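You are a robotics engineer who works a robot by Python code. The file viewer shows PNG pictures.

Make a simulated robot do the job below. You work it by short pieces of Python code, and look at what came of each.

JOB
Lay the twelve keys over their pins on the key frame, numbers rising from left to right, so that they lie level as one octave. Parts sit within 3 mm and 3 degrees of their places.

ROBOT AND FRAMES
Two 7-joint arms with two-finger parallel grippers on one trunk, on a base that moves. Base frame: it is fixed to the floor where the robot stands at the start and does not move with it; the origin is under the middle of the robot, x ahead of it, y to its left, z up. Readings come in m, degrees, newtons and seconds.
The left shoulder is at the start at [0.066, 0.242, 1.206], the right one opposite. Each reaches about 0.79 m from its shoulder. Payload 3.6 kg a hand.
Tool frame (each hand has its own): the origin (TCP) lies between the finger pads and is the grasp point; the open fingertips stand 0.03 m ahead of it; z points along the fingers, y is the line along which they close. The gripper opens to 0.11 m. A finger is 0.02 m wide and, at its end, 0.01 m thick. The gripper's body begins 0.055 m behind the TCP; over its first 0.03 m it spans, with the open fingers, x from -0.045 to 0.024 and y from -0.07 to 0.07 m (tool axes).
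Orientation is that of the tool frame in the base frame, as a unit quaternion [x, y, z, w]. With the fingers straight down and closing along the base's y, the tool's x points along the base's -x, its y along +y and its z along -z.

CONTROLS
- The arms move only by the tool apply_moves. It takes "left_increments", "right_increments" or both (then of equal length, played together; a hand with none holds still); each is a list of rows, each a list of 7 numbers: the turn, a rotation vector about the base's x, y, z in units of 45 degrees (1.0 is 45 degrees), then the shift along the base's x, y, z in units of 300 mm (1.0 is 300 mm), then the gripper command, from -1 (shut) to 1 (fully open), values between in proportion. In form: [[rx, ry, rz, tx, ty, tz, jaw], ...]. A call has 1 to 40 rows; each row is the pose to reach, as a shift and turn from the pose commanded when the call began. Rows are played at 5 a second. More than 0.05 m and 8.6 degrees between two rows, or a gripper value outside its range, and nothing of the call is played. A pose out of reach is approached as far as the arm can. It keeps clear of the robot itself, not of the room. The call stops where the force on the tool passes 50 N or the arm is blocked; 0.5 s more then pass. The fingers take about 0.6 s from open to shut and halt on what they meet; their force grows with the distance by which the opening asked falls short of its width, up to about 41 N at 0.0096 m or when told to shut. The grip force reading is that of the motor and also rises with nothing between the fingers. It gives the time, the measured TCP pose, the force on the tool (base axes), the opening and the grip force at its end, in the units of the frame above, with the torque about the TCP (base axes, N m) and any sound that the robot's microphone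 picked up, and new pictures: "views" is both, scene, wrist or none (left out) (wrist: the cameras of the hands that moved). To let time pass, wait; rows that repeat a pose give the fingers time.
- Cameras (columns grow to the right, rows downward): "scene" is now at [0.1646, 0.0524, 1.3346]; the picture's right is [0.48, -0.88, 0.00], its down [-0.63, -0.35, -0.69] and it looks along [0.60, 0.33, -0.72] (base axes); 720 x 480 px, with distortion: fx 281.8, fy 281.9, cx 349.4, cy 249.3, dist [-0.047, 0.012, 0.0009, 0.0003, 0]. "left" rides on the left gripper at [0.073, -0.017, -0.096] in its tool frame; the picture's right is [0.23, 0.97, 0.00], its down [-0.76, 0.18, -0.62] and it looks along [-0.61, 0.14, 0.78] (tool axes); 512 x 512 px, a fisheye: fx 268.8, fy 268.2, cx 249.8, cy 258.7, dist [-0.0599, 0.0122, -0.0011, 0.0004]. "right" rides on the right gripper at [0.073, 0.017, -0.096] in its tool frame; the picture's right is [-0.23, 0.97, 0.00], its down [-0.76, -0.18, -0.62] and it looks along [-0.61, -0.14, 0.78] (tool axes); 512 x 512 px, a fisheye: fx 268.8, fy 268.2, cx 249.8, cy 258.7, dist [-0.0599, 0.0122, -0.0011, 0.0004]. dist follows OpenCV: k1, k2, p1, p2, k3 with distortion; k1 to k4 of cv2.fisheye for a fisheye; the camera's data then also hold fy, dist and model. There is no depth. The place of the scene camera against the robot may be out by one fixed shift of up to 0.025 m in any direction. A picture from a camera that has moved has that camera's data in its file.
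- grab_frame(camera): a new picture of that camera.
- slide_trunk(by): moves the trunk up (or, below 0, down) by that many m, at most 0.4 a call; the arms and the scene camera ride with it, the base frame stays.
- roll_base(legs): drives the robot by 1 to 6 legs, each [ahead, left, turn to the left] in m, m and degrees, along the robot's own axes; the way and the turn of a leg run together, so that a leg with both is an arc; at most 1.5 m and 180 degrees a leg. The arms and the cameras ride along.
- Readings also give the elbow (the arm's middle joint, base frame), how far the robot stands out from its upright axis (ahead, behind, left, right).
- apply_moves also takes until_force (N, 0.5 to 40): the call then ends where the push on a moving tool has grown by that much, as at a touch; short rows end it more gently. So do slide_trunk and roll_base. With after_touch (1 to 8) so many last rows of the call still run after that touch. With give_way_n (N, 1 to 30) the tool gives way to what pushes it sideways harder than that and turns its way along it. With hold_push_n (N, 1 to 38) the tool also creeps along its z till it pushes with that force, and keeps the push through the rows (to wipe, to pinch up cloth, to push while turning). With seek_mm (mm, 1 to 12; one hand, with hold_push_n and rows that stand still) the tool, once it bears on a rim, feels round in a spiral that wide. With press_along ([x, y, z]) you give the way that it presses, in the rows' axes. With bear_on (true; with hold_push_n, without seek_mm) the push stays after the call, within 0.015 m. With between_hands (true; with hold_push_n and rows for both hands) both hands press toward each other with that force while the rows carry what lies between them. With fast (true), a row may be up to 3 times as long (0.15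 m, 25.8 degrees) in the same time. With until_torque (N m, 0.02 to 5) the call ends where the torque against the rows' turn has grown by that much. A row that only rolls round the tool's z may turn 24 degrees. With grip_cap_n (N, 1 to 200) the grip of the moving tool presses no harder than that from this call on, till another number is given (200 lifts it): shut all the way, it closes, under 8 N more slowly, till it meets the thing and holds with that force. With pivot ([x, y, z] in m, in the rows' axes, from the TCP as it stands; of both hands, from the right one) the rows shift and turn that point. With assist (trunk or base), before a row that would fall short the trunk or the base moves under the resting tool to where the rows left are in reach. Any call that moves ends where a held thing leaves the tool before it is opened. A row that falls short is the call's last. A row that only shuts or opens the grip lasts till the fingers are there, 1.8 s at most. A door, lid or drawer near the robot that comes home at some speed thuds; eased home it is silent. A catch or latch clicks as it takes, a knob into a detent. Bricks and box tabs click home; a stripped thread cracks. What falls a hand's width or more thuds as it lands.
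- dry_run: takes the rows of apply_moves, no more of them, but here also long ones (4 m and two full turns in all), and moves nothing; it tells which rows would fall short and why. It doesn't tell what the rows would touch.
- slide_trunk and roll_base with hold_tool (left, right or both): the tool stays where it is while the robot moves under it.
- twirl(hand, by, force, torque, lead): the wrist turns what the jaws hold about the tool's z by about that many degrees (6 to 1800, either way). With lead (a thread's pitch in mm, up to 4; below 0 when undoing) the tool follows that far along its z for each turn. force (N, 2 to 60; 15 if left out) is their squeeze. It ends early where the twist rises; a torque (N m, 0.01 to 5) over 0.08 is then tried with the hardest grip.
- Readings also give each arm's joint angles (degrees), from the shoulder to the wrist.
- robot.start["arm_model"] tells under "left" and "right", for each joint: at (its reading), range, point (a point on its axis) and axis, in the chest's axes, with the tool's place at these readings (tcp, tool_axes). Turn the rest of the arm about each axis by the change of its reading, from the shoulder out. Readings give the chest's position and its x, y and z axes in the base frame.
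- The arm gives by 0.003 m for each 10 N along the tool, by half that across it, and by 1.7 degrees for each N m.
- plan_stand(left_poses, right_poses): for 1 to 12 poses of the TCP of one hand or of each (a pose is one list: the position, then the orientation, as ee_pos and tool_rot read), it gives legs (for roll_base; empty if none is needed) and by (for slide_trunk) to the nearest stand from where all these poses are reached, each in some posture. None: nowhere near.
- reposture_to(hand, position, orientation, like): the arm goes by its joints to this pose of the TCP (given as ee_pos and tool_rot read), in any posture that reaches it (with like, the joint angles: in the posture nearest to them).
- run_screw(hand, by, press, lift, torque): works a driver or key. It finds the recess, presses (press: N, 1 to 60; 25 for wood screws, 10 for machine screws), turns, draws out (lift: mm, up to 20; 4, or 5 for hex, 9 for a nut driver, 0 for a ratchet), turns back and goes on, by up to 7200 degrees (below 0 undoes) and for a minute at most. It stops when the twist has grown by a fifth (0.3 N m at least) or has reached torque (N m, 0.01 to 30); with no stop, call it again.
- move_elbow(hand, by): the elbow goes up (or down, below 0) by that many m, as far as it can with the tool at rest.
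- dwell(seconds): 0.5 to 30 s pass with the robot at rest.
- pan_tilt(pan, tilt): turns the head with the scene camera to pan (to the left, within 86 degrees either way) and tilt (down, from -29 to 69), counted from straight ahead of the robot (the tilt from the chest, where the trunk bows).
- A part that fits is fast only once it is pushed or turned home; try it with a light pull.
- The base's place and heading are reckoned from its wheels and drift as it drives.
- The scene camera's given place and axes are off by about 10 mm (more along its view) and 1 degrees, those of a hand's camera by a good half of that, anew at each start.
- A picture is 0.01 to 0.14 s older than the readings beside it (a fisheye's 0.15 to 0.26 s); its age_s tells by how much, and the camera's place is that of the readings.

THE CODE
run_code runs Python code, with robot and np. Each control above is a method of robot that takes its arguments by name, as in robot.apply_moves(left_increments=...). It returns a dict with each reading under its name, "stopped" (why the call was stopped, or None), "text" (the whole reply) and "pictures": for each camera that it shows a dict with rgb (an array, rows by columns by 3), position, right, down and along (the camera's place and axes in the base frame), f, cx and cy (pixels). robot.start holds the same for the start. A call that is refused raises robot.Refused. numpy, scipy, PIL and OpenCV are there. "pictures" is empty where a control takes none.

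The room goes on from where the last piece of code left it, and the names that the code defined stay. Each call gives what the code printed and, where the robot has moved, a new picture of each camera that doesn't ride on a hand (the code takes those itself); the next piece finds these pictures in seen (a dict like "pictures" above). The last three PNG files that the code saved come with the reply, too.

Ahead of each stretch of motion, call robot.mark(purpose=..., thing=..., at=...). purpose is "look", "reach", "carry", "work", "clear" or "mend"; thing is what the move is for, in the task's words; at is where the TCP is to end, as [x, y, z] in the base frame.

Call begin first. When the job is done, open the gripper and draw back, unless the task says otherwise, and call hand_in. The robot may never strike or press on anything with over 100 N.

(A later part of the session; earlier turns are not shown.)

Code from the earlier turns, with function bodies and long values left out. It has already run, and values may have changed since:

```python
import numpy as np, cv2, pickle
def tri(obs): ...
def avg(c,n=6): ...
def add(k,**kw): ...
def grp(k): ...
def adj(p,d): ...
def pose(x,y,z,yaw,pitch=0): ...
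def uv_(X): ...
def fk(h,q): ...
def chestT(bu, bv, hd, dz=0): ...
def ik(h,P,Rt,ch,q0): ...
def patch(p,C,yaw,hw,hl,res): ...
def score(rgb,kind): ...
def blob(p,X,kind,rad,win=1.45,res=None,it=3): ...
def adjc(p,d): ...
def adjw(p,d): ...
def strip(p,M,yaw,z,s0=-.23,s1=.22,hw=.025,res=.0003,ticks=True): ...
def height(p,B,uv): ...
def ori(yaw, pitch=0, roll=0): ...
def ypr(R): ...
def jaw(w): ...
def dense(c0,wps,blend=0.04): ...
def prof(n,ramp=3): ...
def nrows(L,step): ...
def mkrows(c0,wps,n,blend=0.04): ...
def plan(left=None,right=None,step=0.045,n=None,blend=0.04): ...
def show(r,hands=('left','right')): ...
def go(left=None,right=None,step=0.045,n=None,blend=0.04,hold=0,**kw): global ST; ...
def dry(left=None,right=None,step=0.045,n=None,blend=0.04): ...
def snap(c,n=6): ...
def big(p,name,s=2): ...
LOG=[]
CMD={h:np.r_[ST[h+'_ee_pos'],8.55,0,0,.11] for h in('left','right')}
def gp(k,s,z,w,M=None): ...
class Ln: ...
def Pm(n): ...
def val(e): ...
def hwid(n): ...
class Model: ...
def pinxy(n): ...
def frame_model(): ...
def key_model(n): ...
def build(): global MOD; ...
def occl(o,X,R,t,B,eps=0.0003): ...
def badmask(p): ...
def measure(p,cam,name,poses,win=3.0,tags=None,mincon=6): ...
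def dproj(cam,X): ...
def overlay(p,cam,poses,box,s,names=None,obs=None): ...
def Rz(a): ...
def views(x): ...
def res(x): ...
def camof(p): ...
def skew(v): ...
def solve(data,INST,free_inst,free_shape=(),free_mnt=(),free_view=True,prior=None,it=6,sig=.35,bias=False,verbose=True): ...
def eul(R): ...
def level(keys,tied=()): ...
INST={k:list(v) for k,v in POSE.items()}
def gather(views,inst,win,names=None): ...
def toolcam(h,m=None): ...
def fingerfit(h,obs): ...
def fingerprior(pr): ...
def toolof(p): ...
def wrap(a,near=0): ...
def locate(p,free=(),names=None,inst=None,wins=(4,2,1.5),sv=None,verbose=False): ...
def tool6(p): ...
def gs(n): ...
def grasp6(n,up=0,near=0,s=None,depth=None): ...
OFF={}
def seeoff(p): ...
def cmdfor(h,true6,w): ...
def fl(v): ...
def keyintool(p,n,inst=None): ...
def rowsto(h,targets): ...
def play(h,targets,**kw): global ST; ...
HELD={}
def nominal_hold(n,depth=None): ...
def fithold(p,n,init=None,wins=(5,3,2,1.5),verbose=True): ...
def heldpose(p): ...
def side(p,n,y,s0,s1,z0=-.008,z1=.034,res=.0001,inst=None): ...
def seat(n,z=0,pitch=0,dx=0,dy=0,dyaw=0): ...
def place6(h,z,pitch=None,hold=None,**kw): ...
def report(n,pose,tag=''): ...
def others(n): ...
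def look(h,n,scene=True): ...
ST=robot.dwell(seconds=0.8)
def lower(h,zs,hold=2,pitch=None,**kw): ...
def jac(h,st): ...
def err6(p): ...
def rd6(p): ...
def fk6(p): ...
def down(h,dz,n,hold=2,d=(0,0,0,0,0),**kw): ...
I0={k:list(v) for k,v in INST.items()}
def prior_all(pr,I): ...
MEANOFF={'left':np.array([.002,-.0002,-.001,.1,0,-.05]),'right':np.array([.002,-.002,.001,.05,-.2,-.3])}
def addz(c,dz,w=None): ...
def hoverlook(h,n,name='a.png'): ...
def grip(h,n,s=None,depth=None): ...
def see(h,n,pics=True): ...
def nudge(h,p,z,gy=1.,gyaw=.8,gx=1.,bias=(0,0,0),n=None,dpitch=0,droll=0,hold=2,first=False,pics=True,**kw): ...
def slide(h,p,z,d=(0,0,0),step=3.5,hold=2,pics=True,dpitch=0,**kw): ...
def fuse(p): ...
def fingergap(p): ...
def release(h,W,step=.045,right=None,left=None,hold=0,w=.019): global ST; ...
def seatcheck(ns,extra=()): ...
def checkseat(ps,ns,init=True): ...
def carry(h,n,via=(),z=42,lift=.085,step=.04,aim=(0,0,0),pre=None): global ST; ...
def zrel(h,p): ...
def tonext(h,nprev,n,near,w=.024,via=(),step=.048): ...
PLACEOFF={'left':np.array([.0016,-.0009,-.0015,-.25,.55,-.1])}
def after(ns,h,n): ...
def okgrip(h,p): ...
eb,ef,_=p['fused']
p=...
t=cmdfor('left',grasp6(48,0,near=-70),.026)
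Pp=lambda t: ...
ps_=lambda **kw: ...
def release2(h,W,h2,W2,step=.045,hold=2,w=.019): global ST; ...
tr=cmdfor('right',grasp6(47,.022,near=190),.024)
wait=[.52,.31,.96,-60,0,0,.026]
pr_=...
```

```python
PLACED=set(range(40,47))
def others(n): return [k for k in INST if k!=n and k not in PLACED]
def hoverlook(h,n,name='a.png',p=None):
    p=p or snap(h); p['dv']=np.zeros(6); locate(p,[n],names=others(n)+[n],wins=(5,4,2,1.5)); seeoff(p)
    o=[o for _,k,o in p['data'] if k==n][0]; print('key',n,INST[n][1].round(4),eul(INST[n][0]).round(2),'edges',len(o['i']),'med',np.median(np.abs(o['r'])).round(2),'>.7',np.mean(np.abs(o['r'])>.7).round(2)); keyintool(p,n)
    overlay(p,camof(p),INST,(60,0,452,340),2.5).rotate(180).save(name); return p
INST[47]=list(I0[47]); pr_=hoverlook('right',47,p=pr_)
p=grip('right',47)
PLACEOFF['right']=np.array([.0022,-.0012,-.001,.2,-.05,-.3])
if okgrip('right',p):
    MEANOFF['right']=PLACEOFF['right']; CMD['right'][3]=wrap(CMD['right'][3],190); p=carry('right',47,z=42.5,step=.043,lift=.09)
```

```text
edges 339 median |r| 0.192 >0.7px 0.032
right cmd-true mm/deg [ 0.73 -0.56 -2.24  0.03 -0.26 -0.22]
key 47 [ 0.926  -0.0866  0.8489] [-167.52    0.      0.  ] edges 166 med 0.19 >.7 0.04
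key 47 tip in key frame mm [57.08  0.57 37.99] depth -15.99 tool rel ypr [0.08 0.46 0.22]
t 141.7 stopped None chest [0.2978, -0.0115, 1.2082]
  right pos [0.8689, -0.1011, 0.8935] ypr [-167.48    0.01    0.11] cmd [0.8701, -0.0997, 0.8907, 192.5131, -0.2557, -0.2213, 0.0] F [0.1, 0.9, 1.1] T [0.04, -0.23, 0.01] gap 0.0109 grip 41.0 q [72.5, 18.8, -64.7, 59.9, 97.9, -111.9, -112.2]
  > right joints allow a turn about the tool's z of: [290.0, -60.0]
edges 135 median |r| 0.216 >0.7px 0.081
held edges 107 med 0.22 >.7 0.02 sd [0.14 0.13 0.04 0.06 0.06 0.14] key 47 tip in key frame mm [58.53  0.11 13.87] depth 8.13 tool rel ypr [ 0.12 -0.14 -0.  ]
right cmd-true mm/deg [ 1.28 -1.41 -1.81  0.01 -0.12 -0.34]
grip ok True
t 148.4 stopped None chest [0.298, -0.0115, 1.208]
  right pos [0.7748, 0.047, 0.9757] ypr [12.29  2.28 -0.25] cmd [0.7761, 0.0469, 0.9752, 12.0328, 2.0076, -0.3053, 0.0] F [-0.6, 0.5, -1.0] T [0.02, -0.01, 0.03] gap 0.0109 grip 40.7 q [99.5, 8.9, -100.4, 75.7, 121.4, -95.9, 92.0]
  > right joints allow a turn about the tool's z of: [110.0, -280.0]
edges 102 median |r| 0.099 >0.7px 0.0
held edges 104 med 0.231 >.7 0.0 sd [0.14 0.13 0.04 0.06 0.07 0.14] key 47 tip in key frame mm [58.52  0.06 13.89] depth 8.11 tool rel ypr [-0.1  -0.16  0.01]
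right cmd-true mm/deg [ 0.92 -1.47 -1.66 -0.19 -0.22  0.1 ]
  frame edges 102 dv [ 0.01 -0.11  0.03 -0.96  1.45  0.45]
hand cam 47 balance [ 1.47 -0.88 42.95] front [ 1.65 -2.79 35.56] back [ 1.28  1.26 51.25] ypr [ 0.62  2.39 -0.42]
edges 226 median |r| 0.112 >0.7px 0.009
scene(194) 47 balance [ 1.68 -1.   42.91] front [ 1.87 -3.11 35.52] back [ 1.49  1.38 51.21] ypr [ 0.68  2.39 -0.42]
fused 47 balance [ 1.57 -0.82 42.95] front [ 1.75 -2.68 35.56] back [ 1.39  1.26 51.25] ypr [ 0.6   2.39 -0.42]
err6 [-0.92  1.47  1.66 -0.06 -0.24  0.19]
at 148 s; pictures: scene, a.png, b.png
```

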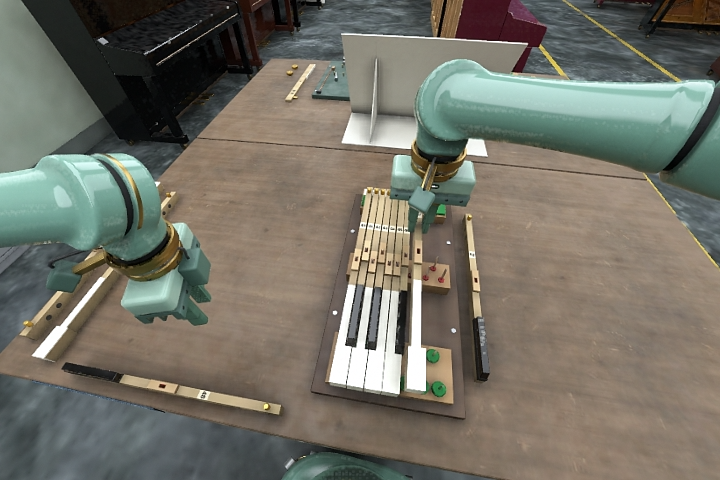

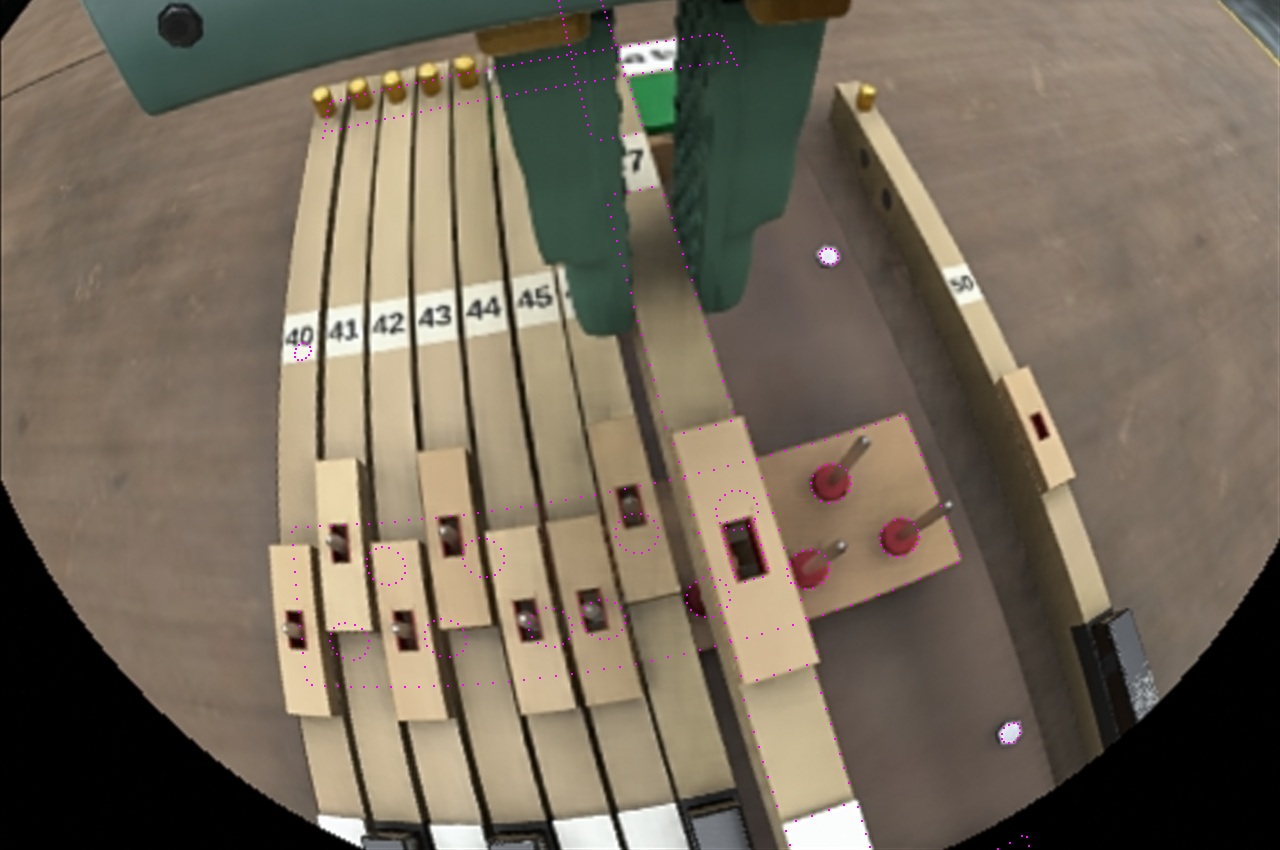

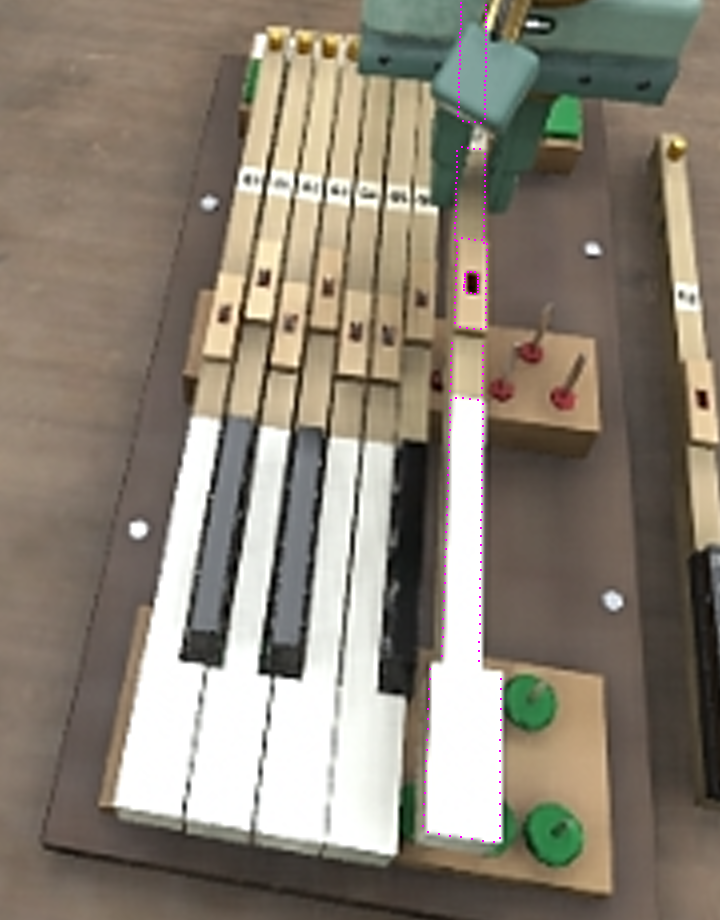

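```python
p=slide('right',p,32.5,d=(-.9,.4,-.25),step=2.6,until_force=5,pics=False)
```

```text
t 150.2 stopped None chest [0.298, -0.0114, 1.208]
  right pos [0.7731, 0.0465, 0.9668] ypr [11.71  2.04 -0.32] cmd [0.7751, 0.0471, 0.9648, 11.7828, 2.0076, -0.3053, 0.0] F [0.4, 0.3, -0.5] T [-0.01, -0.02, -0.02] gap 0.0109 grip 41.1 q [98.5, 8.9, -100.9, 76.0, 120.1, -94.9, 92.6]
  > right joints allow a turn about the tool's z of: [110.0, -280.0]
force in frame [ 0.5  0.2 -0.5] torque [-0.01 -0.02 -0.02]
edges 106 median |r| 0.101 >0.7px 0.019
held edges 106 med 0.253 >.7 0.0 sd [0.14 0.13 0.04 0.06 0.07 0.14] key 47 tip in key frame mm [58.49  0.1  13.91] depth 8.09 tool rel ypr [-0.08 -0.15  0.01]
right cmd-true mm/deg [ 2.22 -1.11 -2.02  0.08 -0.26  0.07]
  frame edges 106 dv [-0.   -0.04  0.02 -1.67  0.85  0.92]
hand cam 47 balance [-0.72 -0.04 32.81] front [-0.56 -0.25 25.33] back [-0.9   0.2  41.21] ypr [ 0.07  2.42 -0.39]
edges 228 median |r| 0.101 >0.7px 0.0
scene(202) 47 balance [-0.39 -0.42 32.91] front [-0.23 -0.72 25.43] back [-0.57 -0.09 41.33] ypr [ 0.1   2.42 -0.39]
fused 47 balance [-0.6  -0.03 32.81] front [-0.44 -0.2  25.33] back [-0.77  0.16 41.21] ypr [ 0.05  2.42 -0.39]
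err6 [-2.22  1.11  2.02 -0.01 -0.27 -0.08]
at 150 s; pictures: scene
```

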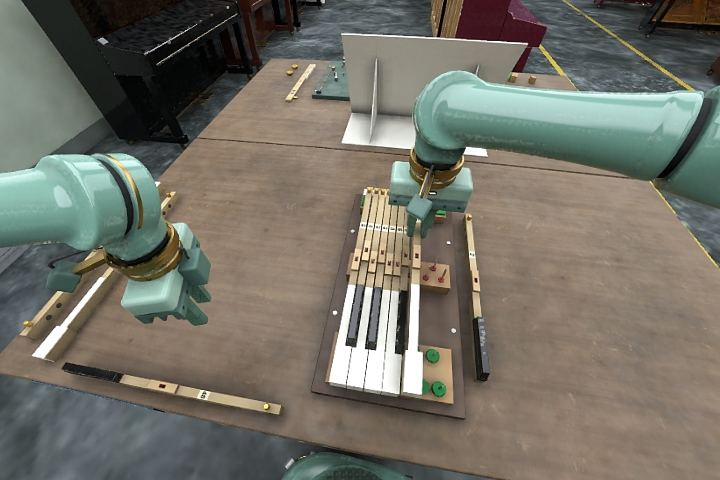

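```python
p=slide('right',p,17.5,d=(.35,0,0),step=3.5,until_force=6,pics=False)
eb,ef,_=p['fused']
if not ST['stopped'] and abs(ef[1])<.6:
    p=slide('right',p,zrel('right',p),d=(-.3*eb[0],-.3*eb[1],0),step=2.8,until_force=6,pics=False); fingergap(p)
```

```text
t 152.0 stopped None chest [0.2982, -0.0114, 1.208]
  right pos [0.7747, 0.0464, 0.9501] ypr [11.71  2.17 -0.22] cmd [0.7755, 0.0472, 0.9494, 11.7828, 2.0076, -0.3053, 0.0] F [1.5, 0.5, 0.2] T [0.0, -0.05, 0.01] gap 0.0109 grip 40.7 q [96.7, 8.5, -101.3, 75.3, 118.0, -93.4, 91.9]
  > right joints allow a turn about the tool's z of: [110.0, -280.0]
force in frame [1.6 0.2 0.2] torque [-0.01 -0.05  0.01]
edges 102 median |r| 0.149 >0.7px 0.02
held edges 105 med 0.224 >.7 0.0 sd [0.14 0.13 0.04 0.06 0.06 0.14] key 47 tip in key frame mm [58.51  0.07 13.89] depth 8.11 tool rel ypr [-0.07 -0.08  0.01]
right cmd-true mm/deg [ 2.24 -1.69 -1.23  0.06 -0.26  0.11]
  frame edges 102 dv [-0.04 -0.08 -0.06 -1.65  0.83  0.71]
hand cam 47 balance [-0.31  0.52 16.8 ] front [-0.16  0.29  9.57] back [-0.48  0.79 24.94] ypr [ 0.08  2.34 -0.43]
edges 242 median |r| 0.116 >0.7px 0.008
scene(205) 47 balance [-0.05  0.23 16.84] front [ 0.11 -0.08  9.48] back [-0.22  0.58 25.11] ypr [ 0.1   2.38 -0.43]
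fused 47 balance [-0.2   0.55 16.8 ] front [-0.05  0.38  9.57] back [-0.36  0.74 24.94] ypr [ 0.05  2.34 -0.43]
err6 [-2.24  1.69  1.23 -0.06 -0.28 -0.07]
fingertip above seated tops 10.51
t 153.4 stopped None chest [0.298, -0.0114, 1.208]
  right pos [0.7746, 0.0465, 0.9435] ypr [11.71  2.17 -0.22] cmd [0.7756, 0.0471, 0.9412, 11.7828, 2.0076, -0.3053, 0.0] F [0.5, 0.1, -1.8] T [0.01, -0.05, -0.02] gap 0.0109 grip 40.6 q [95.8, 8.4, -101.5, 74.9, 117.0, -92.7, 91.5]
  > right joints allow a turn about the tool's z of: [110.0, -270.0]
force in frame [ 0.5 -0.  -1.8] torque [-0.   -0.05 -0.02]
edges 103 median |r| 0.104 >0.7px 0.029
held edges 106 med 0.211 >.7 0.0 sd [0.14 0.13 0.04 0.06 0.06 0.14] key 47 tip in key frame mm [58.5   0.09 13.88] depth 8.12 tool rel ypr [-0.06 -0.07  0.03]
right cmd-true mm/deg [ 2.13 -1.24 -1.6   0.11 -0.21  0.08]
  frame edges 103 dv [-0.06 -0.04  0.05 -0.58  0.27  0.13]
hand cam 47 balance [-0.27 -0.03  9.03] front [-0.13 -0.07  1.97] back [-0.43  0.01 16.97] ypr [ 0.01  2.29 -0.42]
edges 247 median |r| 0.115 >0.7px 0.02
scene(176) 47 balance [-0.16 -0.33  9.02] front [-0.01 -0.54  1.89] back [-0.32 -0.09 17.05] ypr [ 0.07  2.31 -0.42]
fused 47 balance [-0.19 -0.01  9.03] front [-0.05 -0.02  1.97] back [-0.35  0.   16.97] ypr [ 0.    2.29 -0.42]
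err6 [-2.13  1.24  1.6  -0.03 -0.23 -0.12]
fingertip above seated tops 2.68
at 153 s; pictures: scene
```

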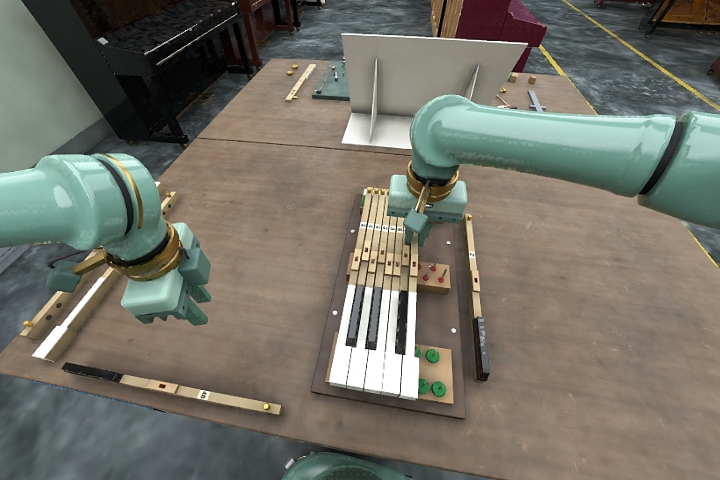

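```python
park=[.82,-.20,.98,10.6,0,0,.026]
robot.mark(purpose='clear',thing='key 47',at=fl(park))
if release('right',[addz(CMD['right'],.05,.021),park]):
    s=seatcheck([46,47]); INST[46]=seat(46); INST[47]=seat(47); PLACED.add(47)
    robot.mark(purpose='reach',thing='key 48',at=fl(CMD['left']))
    before=dict(ST); ST=robot.slide_trunk(by=0.12,hold_tool='left'); print(ST['text'])
```

```text
t 156.3 stopped None chest [0.2979, -0.0116, 1.208]
  right pos [0.816, -0.2024, 0.9799] ypr [10.21  0.34 -0.03] cmd [0.82, -0.2, 0.98, 10.6, 0.0, 0.0, 0.026] F [-0.1, -0.1, 0.2] T [0.02, -0.01, 0.02] gap 0.0253 grip 0.0 q [99.1, 45.7, -98.8, 90.6, 121.1, -98.7, 73.2]
  > right joints allow a turn about the tool's z of: [120.0, -270.0]
edges 277 median |r| 0.104 >0.7px 0.004
seated 46 balance [0.15 0.26 1.15] front [0.15 0.   1.09] back [0.15 0.56 1.21] ypr [0.1  0.02 0.05]
seated 47 balance [ 0.11 -0.04  0.66] front [ 0.11  0.13 -0.23] back [ 0.1  -0.22  1.65] ypr [-0.05  0.28  0.07]
time: 158.7
left_ee_pos: [0.5192, 0.3081, 0.9604]
left_tool_rot: [0.497, 0.868, 0.003, -0.004]
left_force: [0.4, -0.3, -0.7]
left_ft_torque: [0.0, -0.04, 0.05]
left_finger_gap: 0.0256
left_grasp_force: 0.1
left_joint angles: [53.3, 65.7, -82.1, 125.2, 87.3, -92.0, 21.2]
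left_elbow: [0.3361, 0.5143, 1.228]
right_ee_pos: [0.8188, -0.2003, 1.0996]
right_tool_rot: [-0.09, 0.996, 0.0, 0.003]
right_force: [0.3, -0.2, -0.3]
right_ft_torque: [0.0, -0.02, -0.01]
right_finger_gap: 0.0253
right_grasp_force: 0.1
right_joint angles: [89.4, 41.1, -91.2, 80.7, 120.3, -103.7, 70.4]
right_elbow: [0.6063, -0.3958, 1.3103]
trunk travel left (down, up): [-0.442, 0.321]
robot x, y, heading: [0.2549, -0.0144, 8.8]
stands out: [0.586, 0.308, 0.581, 0.491]
chest position: [0.27, -0.0156, 1.3277]
chest axes: [[0.9876, 0.1483, -0.051], [-0.1485, 0.9889, 0.0], [0.0504, 0.0076, 0.9987]]
head pan, tilt: [12.1, 52.0]
at 159 s; pictures: scene, b.png
```

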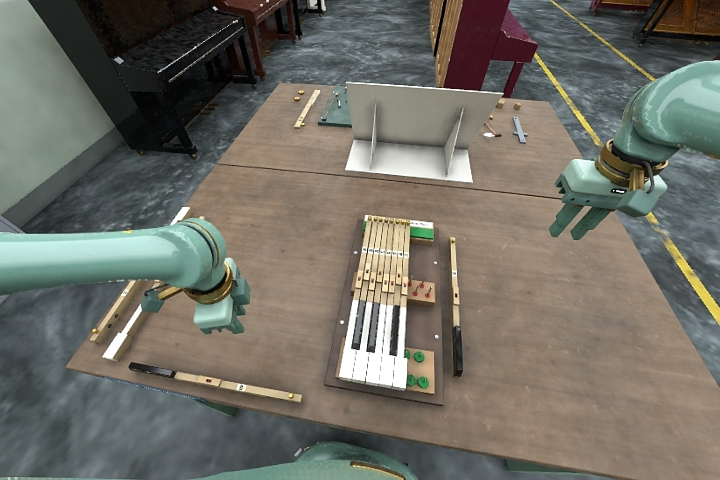

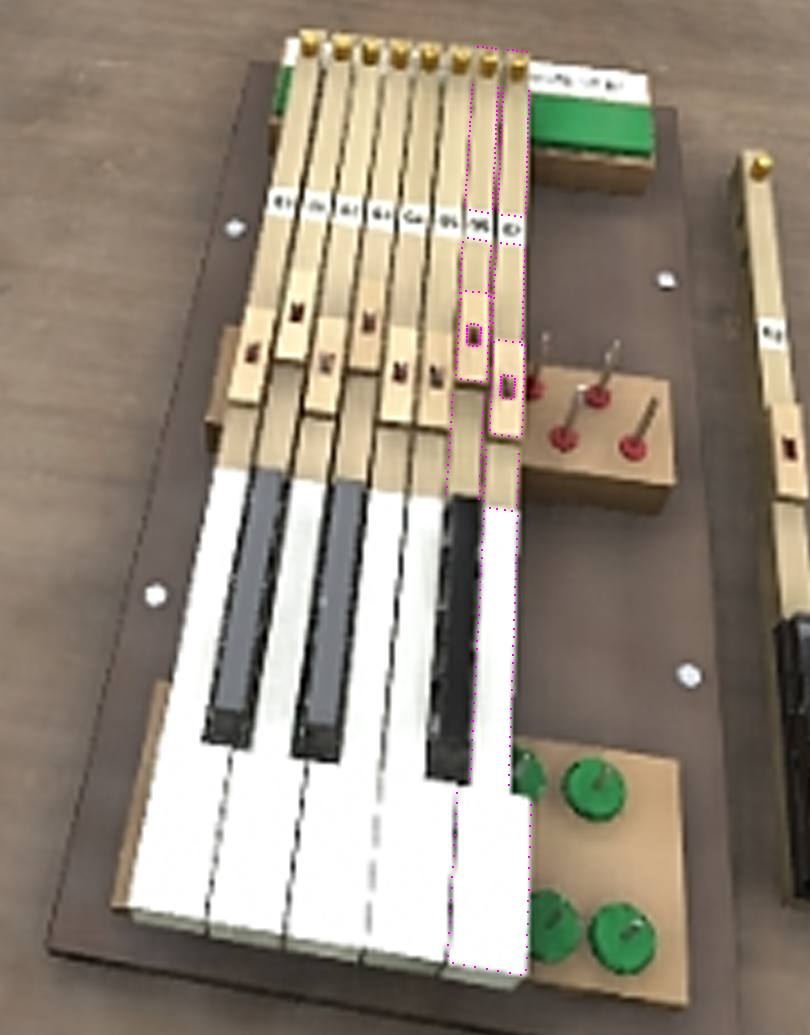

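```python
CMD['right'][2]+=.12
OFF['left']=np.array([.001,0,-.0015,-.2,.4,-.1])
t=cmdfor('left',grasp6(48,.022,near=-70),.026); W=[addz(t,.03),t]
r=dry(left=W+[addz(t,-.024)],step=.035)
if 'every row' in r['text']:
    robot.mark(purpose='reach',thing='key 48',at=fl(t))
    go(left=W,step=.035,hold=2); pl=hoverlook('left',48)
```

```text
8 rows: every row is in reach
t 160.6 stopped None chest [0.2701, -0.0156, 1.3277]
  left pos [0.4194, 0.2883, 0.9149] ypr [-77.34  -0.07   0.09] cmd [0.4207, 0.2896, 0.9132, -77.7494, 0.4, -0.1, 0.026] F [0.2, 1.2, 0.4] T [0.01, 0.01, 0.0] gap 0.0256 grip 0.0 q [39.8, 70.4, -89.0, 135.1, 64.7, -83.6, 11.8]
  > left joints allow a turn about the tool's z of: [190.0, -160.0]
edges 144 median |r| 0.118 >0.7px 0.042
left cmd-true mm/deg [ 1.94  1.56 -1.7  -0.42  0.5  -0.22]
key 48 [0.4102 0.3243 0.8487] [-77.64   0.    -0.  ] edges 144 med 0.12 >.7 0.04
key 48 tip in key frame mm [37.12  0.63 36.2 ] depth -14.2 tool rel ypr [ 0.31 -0.1   0.12]
at 161 s; pictures: scene, a.png
```

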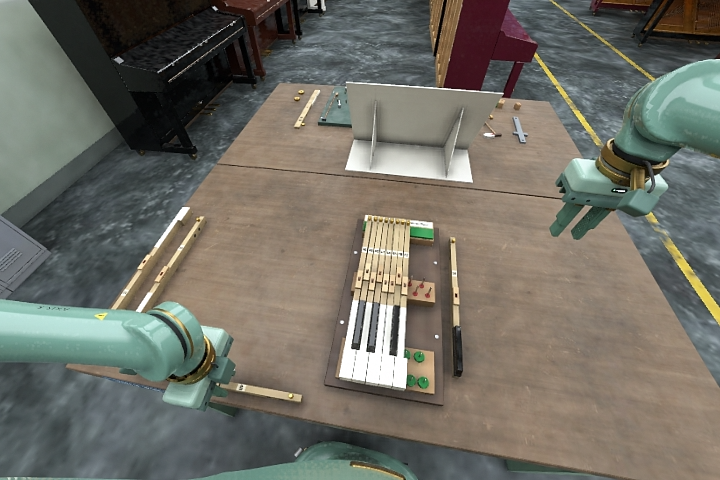

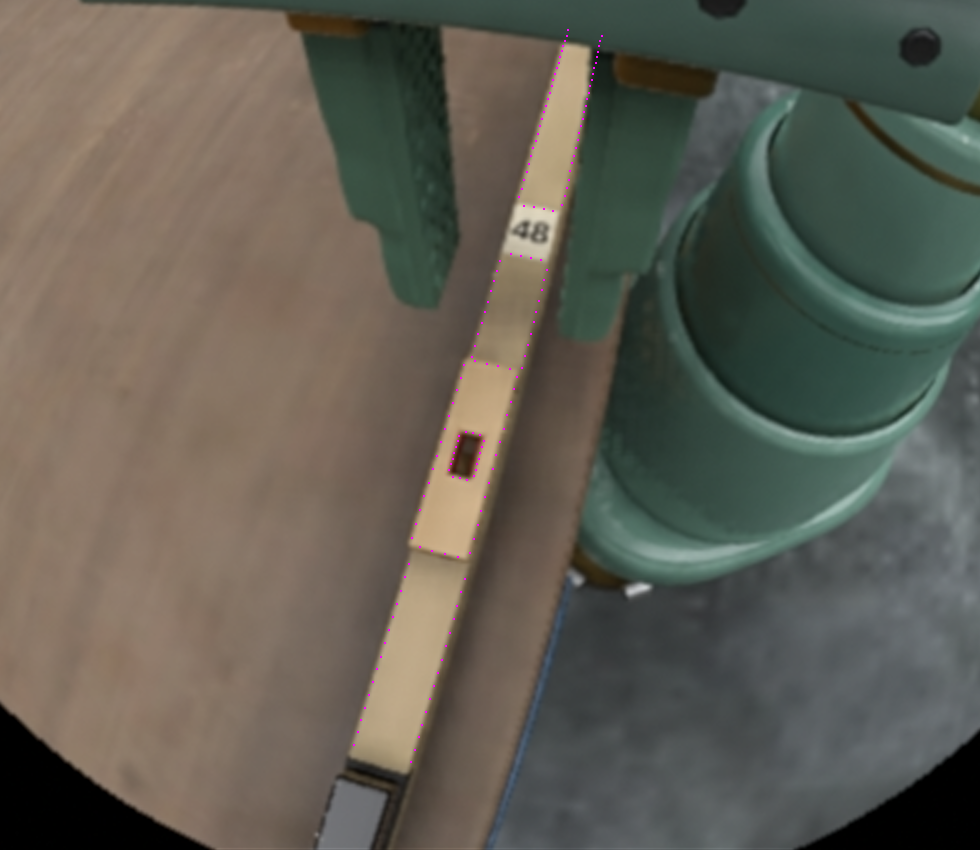

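```python
p=grip('left',48)
if okgrip('left',p):
    mid=[.60,.19,.99,-33,1.2,0,0]; W=[addz(CMD['left'],.035),mid]
    r=dry(left=W,step=.04)
    if 'every row' in r['text']:
        robot.mark(purpose='carry',thing='key 48',at=fl(mid))
        go(left=W,step=.04)
        ST=robot.slide_trunk(by=-0.12,hold_tool='left'); CMD['right'][2]-=.12; show(ST)
```

```text
t 162.2 stopped None chest [0.2702, -0.0155, 1.3277]
  left pos [0.4176, 0.2884, 0.8936] ypr [-77.66  -0.09  -0.07] cmd [0.4199, 0.2907, 0.891, -78.0592, 0.4953, -0.219, 0.0] F [-0.5, 1.1, 0.4] T [0.0, 0.01, 0.03] gap 0.011 grip 40.5 q [37.7, 68.6, -89.8, 131.5, 61.4, -80.8, 10.4]
  > left joints allow a turn about the tool's z of: [190.0, -170.0]
edges 7 median |r| 0.224 >0.7px 0.143
held edges 100 med 0.169 >.7 0.02 sd [0.23 0.15 0.05 0.1  0.17 0.29] key 48 tip in key frame mm [36.57  0.2  14.66] depth 7.34 tool rel ypr [-0.06 -0.18 -0.01]
left cmd-true mm/deg [ 2.96  3.11 -2.15 -0.21  0.58 -0.14]
grip ok True
10 rows: every row is in reach
t 164.8 stopped None chest [0.2702, -0.0156, 1.3282]
  left pos [0.5971, 0.1875, 0.9909] ypr [-32.63   0.88   0.26] cmd [0.6, 0.19, 0.99, -33.0, 1.2, 0.0, 0.0] F [0.1, 0.0, -0.4] T [-0.01, 0.02, -0.01] gap 0.011 grip 41.0 q [62.9, 40.3, -82.9, 114.9, 97.1, -106.1, 65.9]
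  > left joints allow a turn about the tool's z of: [240.0, -100.0]
t 167.3 stopped None chest [0.2981, -0.0124, 1.2073]
  left pos [0.5972, 0.1883, 0.9901] ypr [-32.63   0.88   0.26] cmd [0.6, 0.19, 0.99, -33.0, 1.2, 0.0, 0.0] F [-0.3, 0.0, -1.3] T [-0.01, 0.02, -0.03] gap 0.011 grip 40.2 q [85.2, 43.4, -81.5, 128.0, 121.4, -116.9, 81.4]
  right pos [0.8187, -0.1994, 0.9821] ypr [10.33  0.02  0.23] cmd [0.82, -0.2, 0.98, 10.6, 0.0, 0.0, 0.026] F [0.6, 0.2, -0.3] T [0.01, 0.03, -0.01] gap 0.0253 grip 0.1 q [92.0, 45.3, -87.9, 89.2, 120.3, -106.7, 76.0]
at 167 s; pictures: scene, a.png
```

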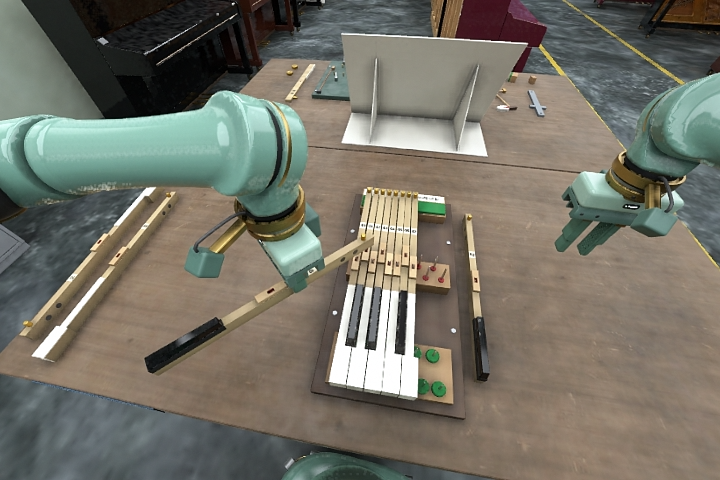

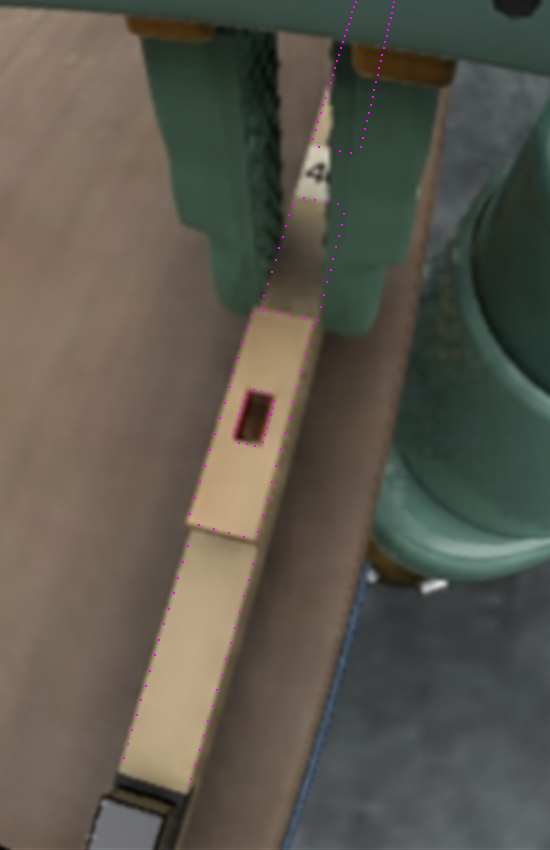

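```python
PLACEOFF['left']=np.array([.0015,-.0009,-.0018,-.2,.6,-.15])
MEANOFF['left']=PLACEOFF['left']; p=carry('left',48,z=42,step=.04,lift=0.0)
```

```text
t 170.5 stopped None chest [0.2977, -0.012, 1.2094]
  left pos [0.7762, 0.0332, 0.975] ypr [11.59  2.07  0.02] cmd [0.7781, 0.0342, 0.9739, 11.46, 2.6233, -0.162, 0.0] F [0.9, -0.4, -0.4] T [-0.03, 0.01, 0.0] gap 0.011 grip 40.2 q [89.9, 2.2, -86.7, 68.6, 114.8, -108.6, 104.2]
  > left joints allow a turn about the tool's z of: [290.0, -100.0]
edges 104 median |r| 0.125 >0.7px 0.048
held edges 90 med 0.175 >.7 0.06 sd [0.15 0.25 0.06 0.2  0.12 0.31] key 48 tip in key frame mm [36.36  0.13 14.79] depth 7.21 tool rel ypr [ 0.05 -0.56  0.03]
left cmd-true mm/deg [ 2.09  0.58 -0.71 -0.23  0.39 -0.26]
  frame edges 104 dv [ 0.12 -0.15 -0.07 -0.83  1.22 -0.27]
hand cam 48 balance [-0.39 -1.14 40.42] front [-0.21 -0.94 32.96] back [-0.6  -1.37 49.04] ypr [-0.07  2.79  0.07]
edges 207 median |r| 0.108 >0.7px 0.014
scene(82) 48 balance [ 0.28 -1.01 40.41] front [ 0.46 -1.18 32.95] back [ 0.07 -0.8  49.03] ypr [0.07 2.79 0.07]
fused 48 balance [-0.29 -1.08 40.42] front [-0.11 -0.9  32.96] back [-0.5  -1.29 49.04] ypr [-0.07  2.79  0.07]
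err6 [-2.09 -0.58  0.71  0.18  0.44  0.24]
at 171 s; pictures: scene, a.png, b.png
```

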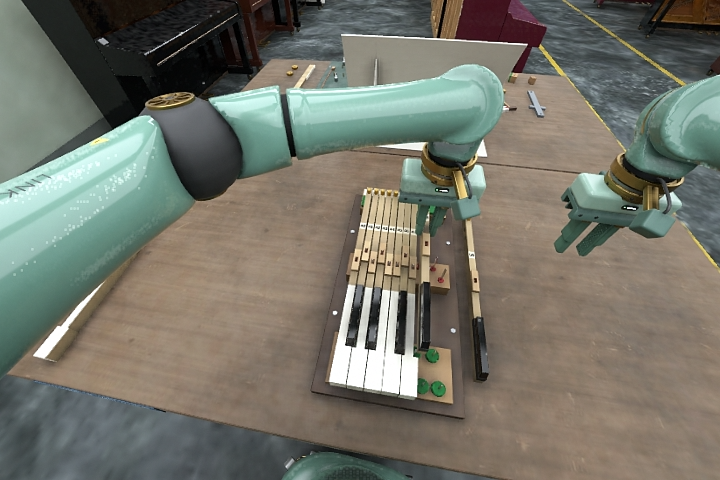

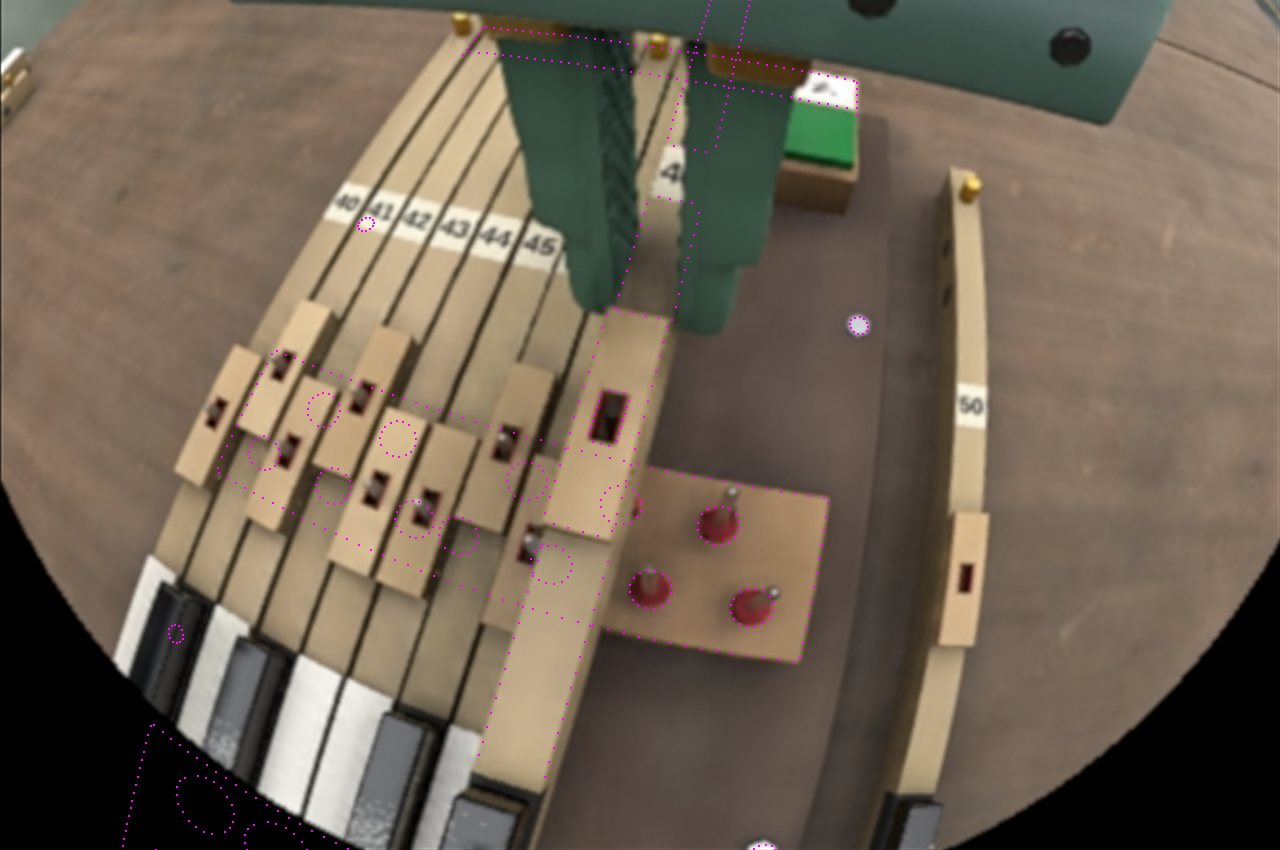

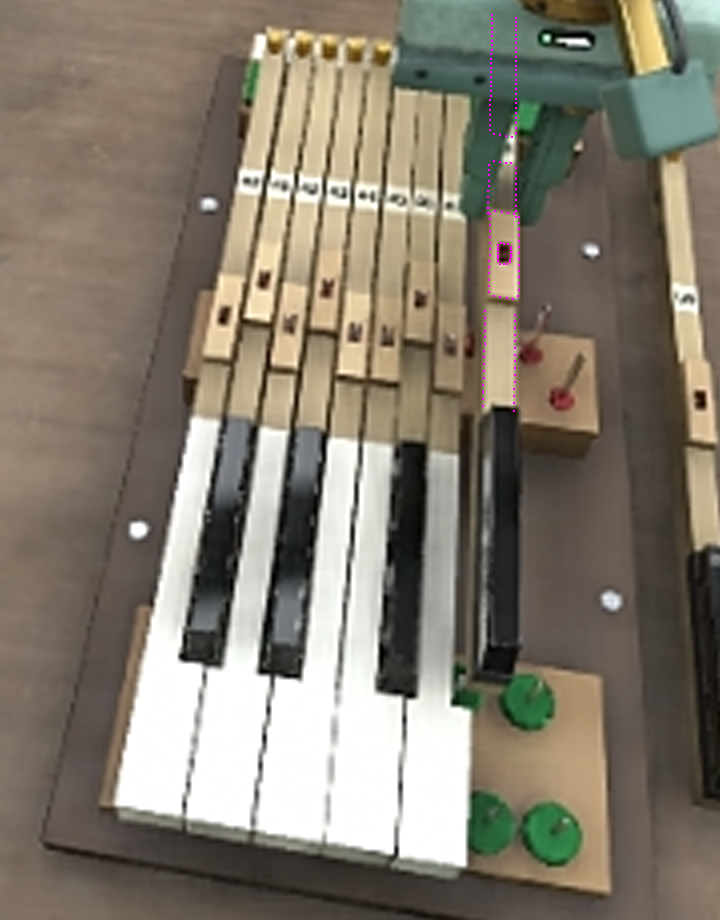

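```python
def crosscheck(p):
    q=dict(p); q['dv']=p['dv'].copy(); n=p['hold'][0]; J={k:list(v) for k,v in INST.items()}
    for k in PLACED: J[k]=seat(k,.4)
    for win in(2,1.5):
        cam=camof(q); data=gather([q],J,win,['F'])
        for k in PLACED:
            o=measure(q,cam,k,J,win,tags=('mor','lab'))
            if o and len(o['i'])>3: o['w']=.3; data.append((q,k,o))
        solve(data,J,[],verbose=False)
    report(n,heldpose(q),f'with laid keys ({sum(len(o["i"]) for _,_,o in data)})')
crosscheck(p)
p=slide('left',p,31.5,d=(.1,.45,0),step=2.6,until_force=5,pics=False); crosscheck(p)
```

```text
with laid keys (249) 48 balance [-0.4  -1.02 40.55] front [-0.22 -0.93 33.27] back [-0.6  -1.13 48.97] ypr [-0.03  2.72 -0.02]
t 172.2 stopped stopped in row 6 (left hand): the force on the tool changed by as much as was asked; the commanded pose now lies on the row's line, as far along as the tool got chest [0.2976, -0.0119, 1.2093]
  left pos [0.7758, 0.0322, 0.9688] ypr [11.82  2.19  0.  ] cmd [0.7781, 0.0346, 0.9649, 11.46, 2.6233, -0.162, 0.0] F [-0.2, -0.2, -0.6] T [-0.02, 0.01, -0.01] gap 0.011 grip 41.2 q [89.3, 2.1, -86.9, 68.6, 113.9, -108.0, 103.9]
  > left joints allow a turn about the tool's z of: [280.0, -100.0]
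  > stopped in row 6 (left hand): the force on the tool changed by as much as was asked; the commanded pose now lies on the row's line, as far along as the tool got
force in frame [-0.2 -0.2 -0.6] torque [-0.02  0.01 -0.01]
edges 96 median |r| 0.152 >0.7px 0.01
held edges 91 med 0.189 >.7 0.02 sd [0.15 0.24 0.06 0.2  0.12 0.31] key 48 tip in key frame mm [36.36  0.15 14.8 ] depth 7.2 tool rel ypr [ 0.07 -0.48  0.03]
left cmd-true mm/deg [ 2.59  1.65 -0.7  -0.2   0.37 -0.26]
  frame edges 96 dv [ 0.11 -0.08  0.11 -0.58  0.05 -0.51]
hand cam 48 balance [-1.   -1.62 34.23] front [-0.82 -1.28 26.9 ] back [-1.2  -2.02 42.7 ] ypr [-0.13  2.74  0.07]
edges 207 median |r| 0.107 >0.7px 0.005
scene(82) 48 balance [-0.47 -1.44 34.22] front [-0.29 -1.66 26.9 ] back [-0.67 -1.19 42.68] ypr [0.08 2.74 0.06]
fused 48 balance [-0.91 -1.56 34.23] front [-0.74 -1.26 26.9 ] back [-1.12 -1.91 42.7 ] ypr [-0.11  2.74  0.07]
err6 [-2.59 -1.65  0.7   0.18  0.41  0.21]
with laid keys (242) 48 balance [-1.01 -1.48 34.46] front [-0.85 -1.27 27.43] back [-1.2  -1.72 42.59] ypr [-0.08  2.63 -0.04]
at 172 s; pictures: scene
```

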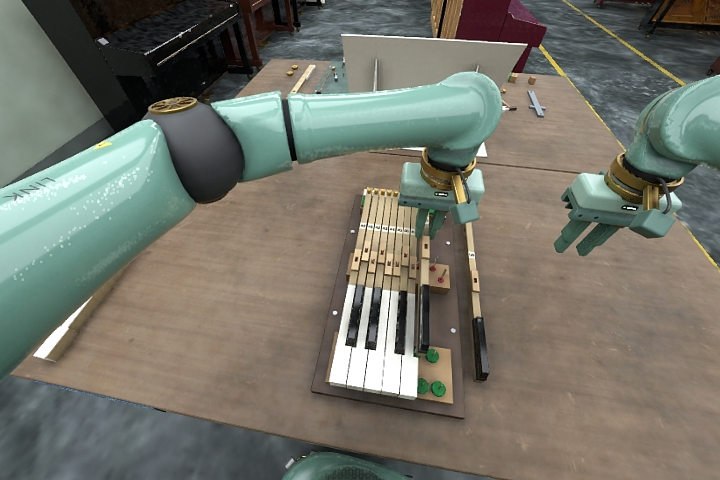

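```python
c=CMD['left'].copy(); RF=INST['F'][0]
T=[c+np.r_[RF@np.array([.65,1.15,-dz])/1000,0.03,0,0,0] for dz in(0,.8,2.5,4.5,5.5,5.5,5.5)]
robot.mark(purpose='carry',thing='key 48',at=fl(T[-1]))
z0=ST['left_ee_pos'][2]; r=play('left',T,until_force=6)
if r['stopped']: CMD['left'][2]=max(T[-1][2],c[2]+r['left_ee_pos'][2]-z0)
print((RF.T@r['left_force']).round(1),(RF.T@r['left_ft_torque']).round(2))
p=see('left',48,False); crosscheck(p)
```

```text
t 173.8 stopped stopped in row 5 (left hand): the force on the tool changed by as much as was asked; the commanded pose now lies on the row's line, as far along as the tool got chest [0.2978, -0.0119, 1.2094]
  left pos [0.776, 0.0344, 0.9663] ypr [11.83  2.3  -0.01] cmd [0.7785, 0.0359, 0.9622, 11.49, 2.6233, -0.162, 0.0] F [1.1, 0.5, -0.2] T [-0.01, -0.02, 0.01] gap 0.011 grip 40.9 q [89.1, 2.5, -86.9, 68.9, 113.6, -107.7, 103.9]
  > left joints allow a turn about the tool's z of: [280.0, -100.0]
  > stopped in row 5 (left hand): the force on the tool changed by as much as was asked; the commanded pose now lies on the row's line, as far along as the tool got
[ 1.2  0.3 -0.2] [-0.01 -0.02  0.01]
edges 101 median |r| 0.131 >0.7px 0.02
held edges 94 med 0.18 >.7 0.02 sd [0.15 0.24 0.06 0.19 0.11 0.3 ] key 48 tip in key frame mm [36.4   0.17 14.76] depth 7.24 tool rel ypr [ 0.07 -0.44  0.03]
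left cmd-true mm/deg [ 3.07  0.87 -1.61 -0.24  0.3  -0.21]
  frame edges 101 dv [ 0.06  0.04 -0.03 -1.16 -0.74  0.23]
hand cam 48 balance [-0.66  0.28 32.67] front [-0.48  0.43 25.27] back [-0.86  0.11 41.22] ypr [-0.06  2.77  0.02]
edges 211 median |r| 0.108 >0.7px 0.009
scene(85) 48 balance [-0.09  0.41 32.66] front [ 0.09 -0.18 25.24] back [-0.3   1.09 41.23] ypr [0.22 2.77 0.01]
fused 48 balance [-0.57  0.34 32.67] front [-0.39  0.43 25.27] back [-0.78  0.23 41.22] ypr [-0.04  2.77  0.02]
err6 [-3.07 -0.87  1.61  0.15  0.33  0.25]
with laid keys (240) 48 balance [-0.65  0.35 32.61] front [-0.48  0.39 25.3 ] back [-0.85  0.29 41.07] ypr [-0.02  2.74 -0.07]
at 174 s; pictures: scene
```

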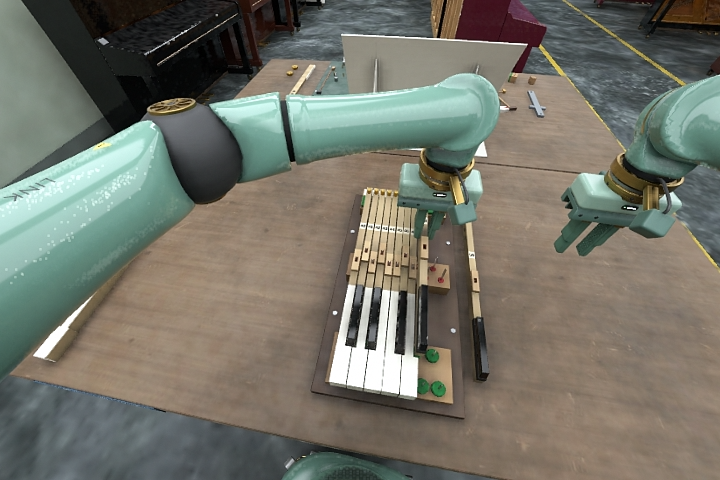

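```python
c=CMD['left'].copy()
T=[c+np.r_[RF@np.array([.85,-.15,-dz])/1000,0,0,0,0] for dz in(0.1,1.5,4.5,8,11.5,14.5,15.7,15.7,15.7)]
robot.mark(purpose='carry',thing='key 48',at=fl(T[-1]))
z0=ST['left_ee_pos'][2]; r=play('left',T,until_force=7)
if r['stopped']: CMD['left'][2]=max(T[-1][2],c[2]+r['left_ee_pos'][2]-z0)
print((RF.T@r['left_force']).round(1),(RF.T@r['left_ft_torque']).round(2))
p=see('left',48,False); crosscheck(p)
eb,ef,_=p['fused']
if not ST['stopped'] and abs(ef[1]-.15)<.6:
    p=slide('left',p,zrel('left',p),d=(-.3*(eb[0]-.2),-.3*(eb[1]-.1),0),step=2.8,until_force=6,pics=False); fingergap(p)
```

```text
t 175.7 stopped None chest [0.2978, -0.0118, 1.2094]
  left pos [0.777, 0.0332, 0.9502] ypr [11.7   2.2   0.12] cmd [0.7793, 0.0359, 0.9495, 11.49, 2.6233, -0.162, 0.0] F [1.0, 1.0, -0.3] T [0.06, -0.02, -0.03] gap 0.011 grip 41.2 q [87.4, 2.0, -87.3, 67.9, 111.4, -106.2, 102.6]
  > left joints allow a turn about the tool's z of: [280.0, -100.0]
[ 1.2  0.8 -0.3] [ 0.05 -0.03 -0.03]
edges 90 median |r| 0.163 >0.7px 0.0
held edges 97 med 0.202 >.7 0.02 sd [0.15 0.23 0.05 0.19 0.11 0.3 ] key 48 tip in key frame mm [36.36  0.2  14.82] depth 7.18 tool rel ypr [ 0.09 -0.49  0.04]
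left cmd-true mm/deg [ 3.45  1.33 -1.75 -0.24  0.37 -0.15]
  frame edges 90 dv [ 0.07 -0.09  0.04 -0.87 -0.35  0.38]
hand cam 48 balance [-0.27 -0.31 17.07] front [-0.09 -0.09  9.73] back [-0.47 -0.56 25.55] ypr [-0.08  2.74 -0.06]
edges 215 median |r| 0.109 >0.7px 0.0
scene(89) 48 balance [ 0.05 -0.36 17.07] front [ 0.22 -0.71  9.71] back [-0.16  0.05 25.56] ypr [ 0.13  2.75 -0.07]
fused 48 balance [-0.21 -0.27 17.07] front [-0.03 -0.09  9.73] back [-0.41 -0.48 25.55] ypr [-0.07  2.74 -0.06]
err6 [-3.45 -1.33  1.75  0.07  0.39  0.24]
with laid keys (238) 48 balance [-0.26 -0.27 17.27] front [-0.1  -0.04 10.2 ] back [-0.45 -0.54 25.43] ypr [-0.09  2.64 -0.05]
fingertip above seated tops 11.13
t 177.1 stopped None chest [0.2978, -0.0118, 1.2094]
  left pos [0.7764, 0.0334, 0.9432] ypr [11.71  2.19  0.01] cmd [0.7794, 0.036, 0.9411, 11.49, 2.6233, -0.162, 0.0] F [0.8, 0.9, -0.4] T [0.03, 0.02, -0.04] gap 0.011 grip 41.2 q [86.5, 1.8, -87.4, 67.2, 110.4, -105.4, 101.8]
  > left joints allow a turn about the tool's z of: [280.0, -100.0]
force in frame [ 1.   0.7 -0.4] torque [ 0.03  0.01 -0.04]
edges 87 median |r| 0.144 >0.7px 0.0
held edges 95 med 0.203 >.7 0.01 sd [0.15 0.23 0.06 0.19 0.11 0.3 ] key 48 tip in key frame mm [36.37  0.17 14.81] depth 7.19 tool rel ypr [ 0.07 -0.48  0.03]
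left cmd-true mm/deg [ 2.64  1.5  -2.   -0.19  0.45 -0.33]
  frame edges 87 dv [ 0.04  0.01  0.03 -1.1  -0.19 -0.64]
hand cam 48 balance [ 0.53 -0.33  9.06] front [ 0.7  -0.04  1.97] back [ 0.35 -0.66 17.24] ypr [-0.11  2.65  0.14]
edges 226 median |r| 0.113 >0.7px 0.022
scene(88) 48 balance [ 0.61 -0.34  9.04] front [ 0.78 -0.61  1.99] back [ 0.43 -0.04 17.19] ypr [0.1  2.64 0.13]
fused 48 balance [ 0.57 -0.29  9.06] front [ 0.74 -0.03  1.97] back [ 0.38 -0.58 17.24] ypr [-0.09  2.65  0.14]
err6 [-2.64 -1.5   2.    0.23  0.51  0.21]
fingertip above seated tops 3.03
at 177 s; pictures: scene
```

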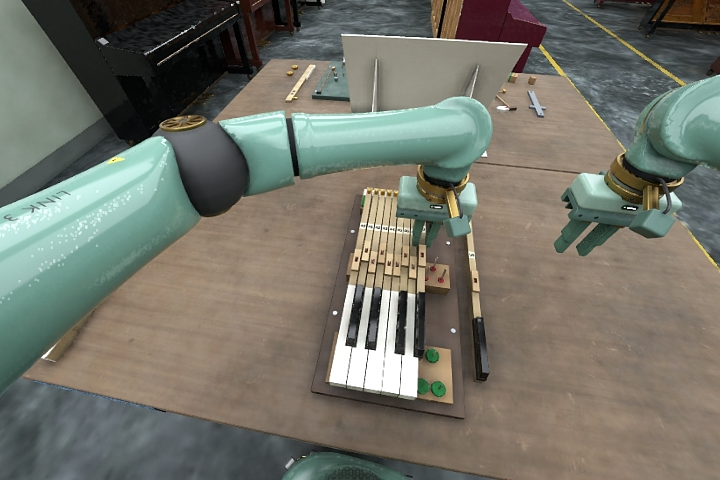

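```python
MEANOFF['left']=np.array([.003,.003,-.0015,-.25,.55,-.2]); DEPTH=.0085
if tonext('left',48,49,10,w=.026): PLACED.add(48); pl=after([47,48],'left',49)
```

```text
t 181.9 stopped None chest [0.2974, -0.0116, 1.2112]
  left pos [0.6227, 0.5962, 0.9156] ypr [11.36  0.1  -0.13] cmd [0.625, 0.6002, 0.9126, 11.2343, 0.55, -0.2, 0.026] F [0.5, 0.2, -0.2] T [0.0, -0.01, 0.01] gap 0.0252 grip 0.1 q [70.8, 73.0, -73.8, 75.1, 113.7, -94.5, 32.8]
  > left joints allow a turn about the tool's z of: [200.0, -140.0]
edges 246 median |r| 0.101 >0.7px 0.0
seated 47 balance [0.22 0.06 0.39] front [ 0.22 -0.07 -0.56] back [0.21 0.21 1.45] ypr [0.04 0.31 0.16]
seated 48 balance [ 0.13 -0.21  1.05] front [0.13 0.04 0.51] back [ 0.12 -0.5   1.67] ypr [-0.09  0.2   0.1 ]
edges 325 median |r| 0.132 >0.7px 0.006
left cmd-true mm/deg [ 2.76  5.45 -4.15 -0.2   0.57  0.05]
key 49 [0.5654 0.5856 0.8486] [11.46  0.   -0.  ] edges 174 med 0.13 >.7 0.01
key 49 tip in key frame mm [57.56 -2.47 38.19] depth -16.19 tool rel ypr [-0.02 -0.02 -0.25]
at 182 s; pictures: scene, b.png, a.png
```

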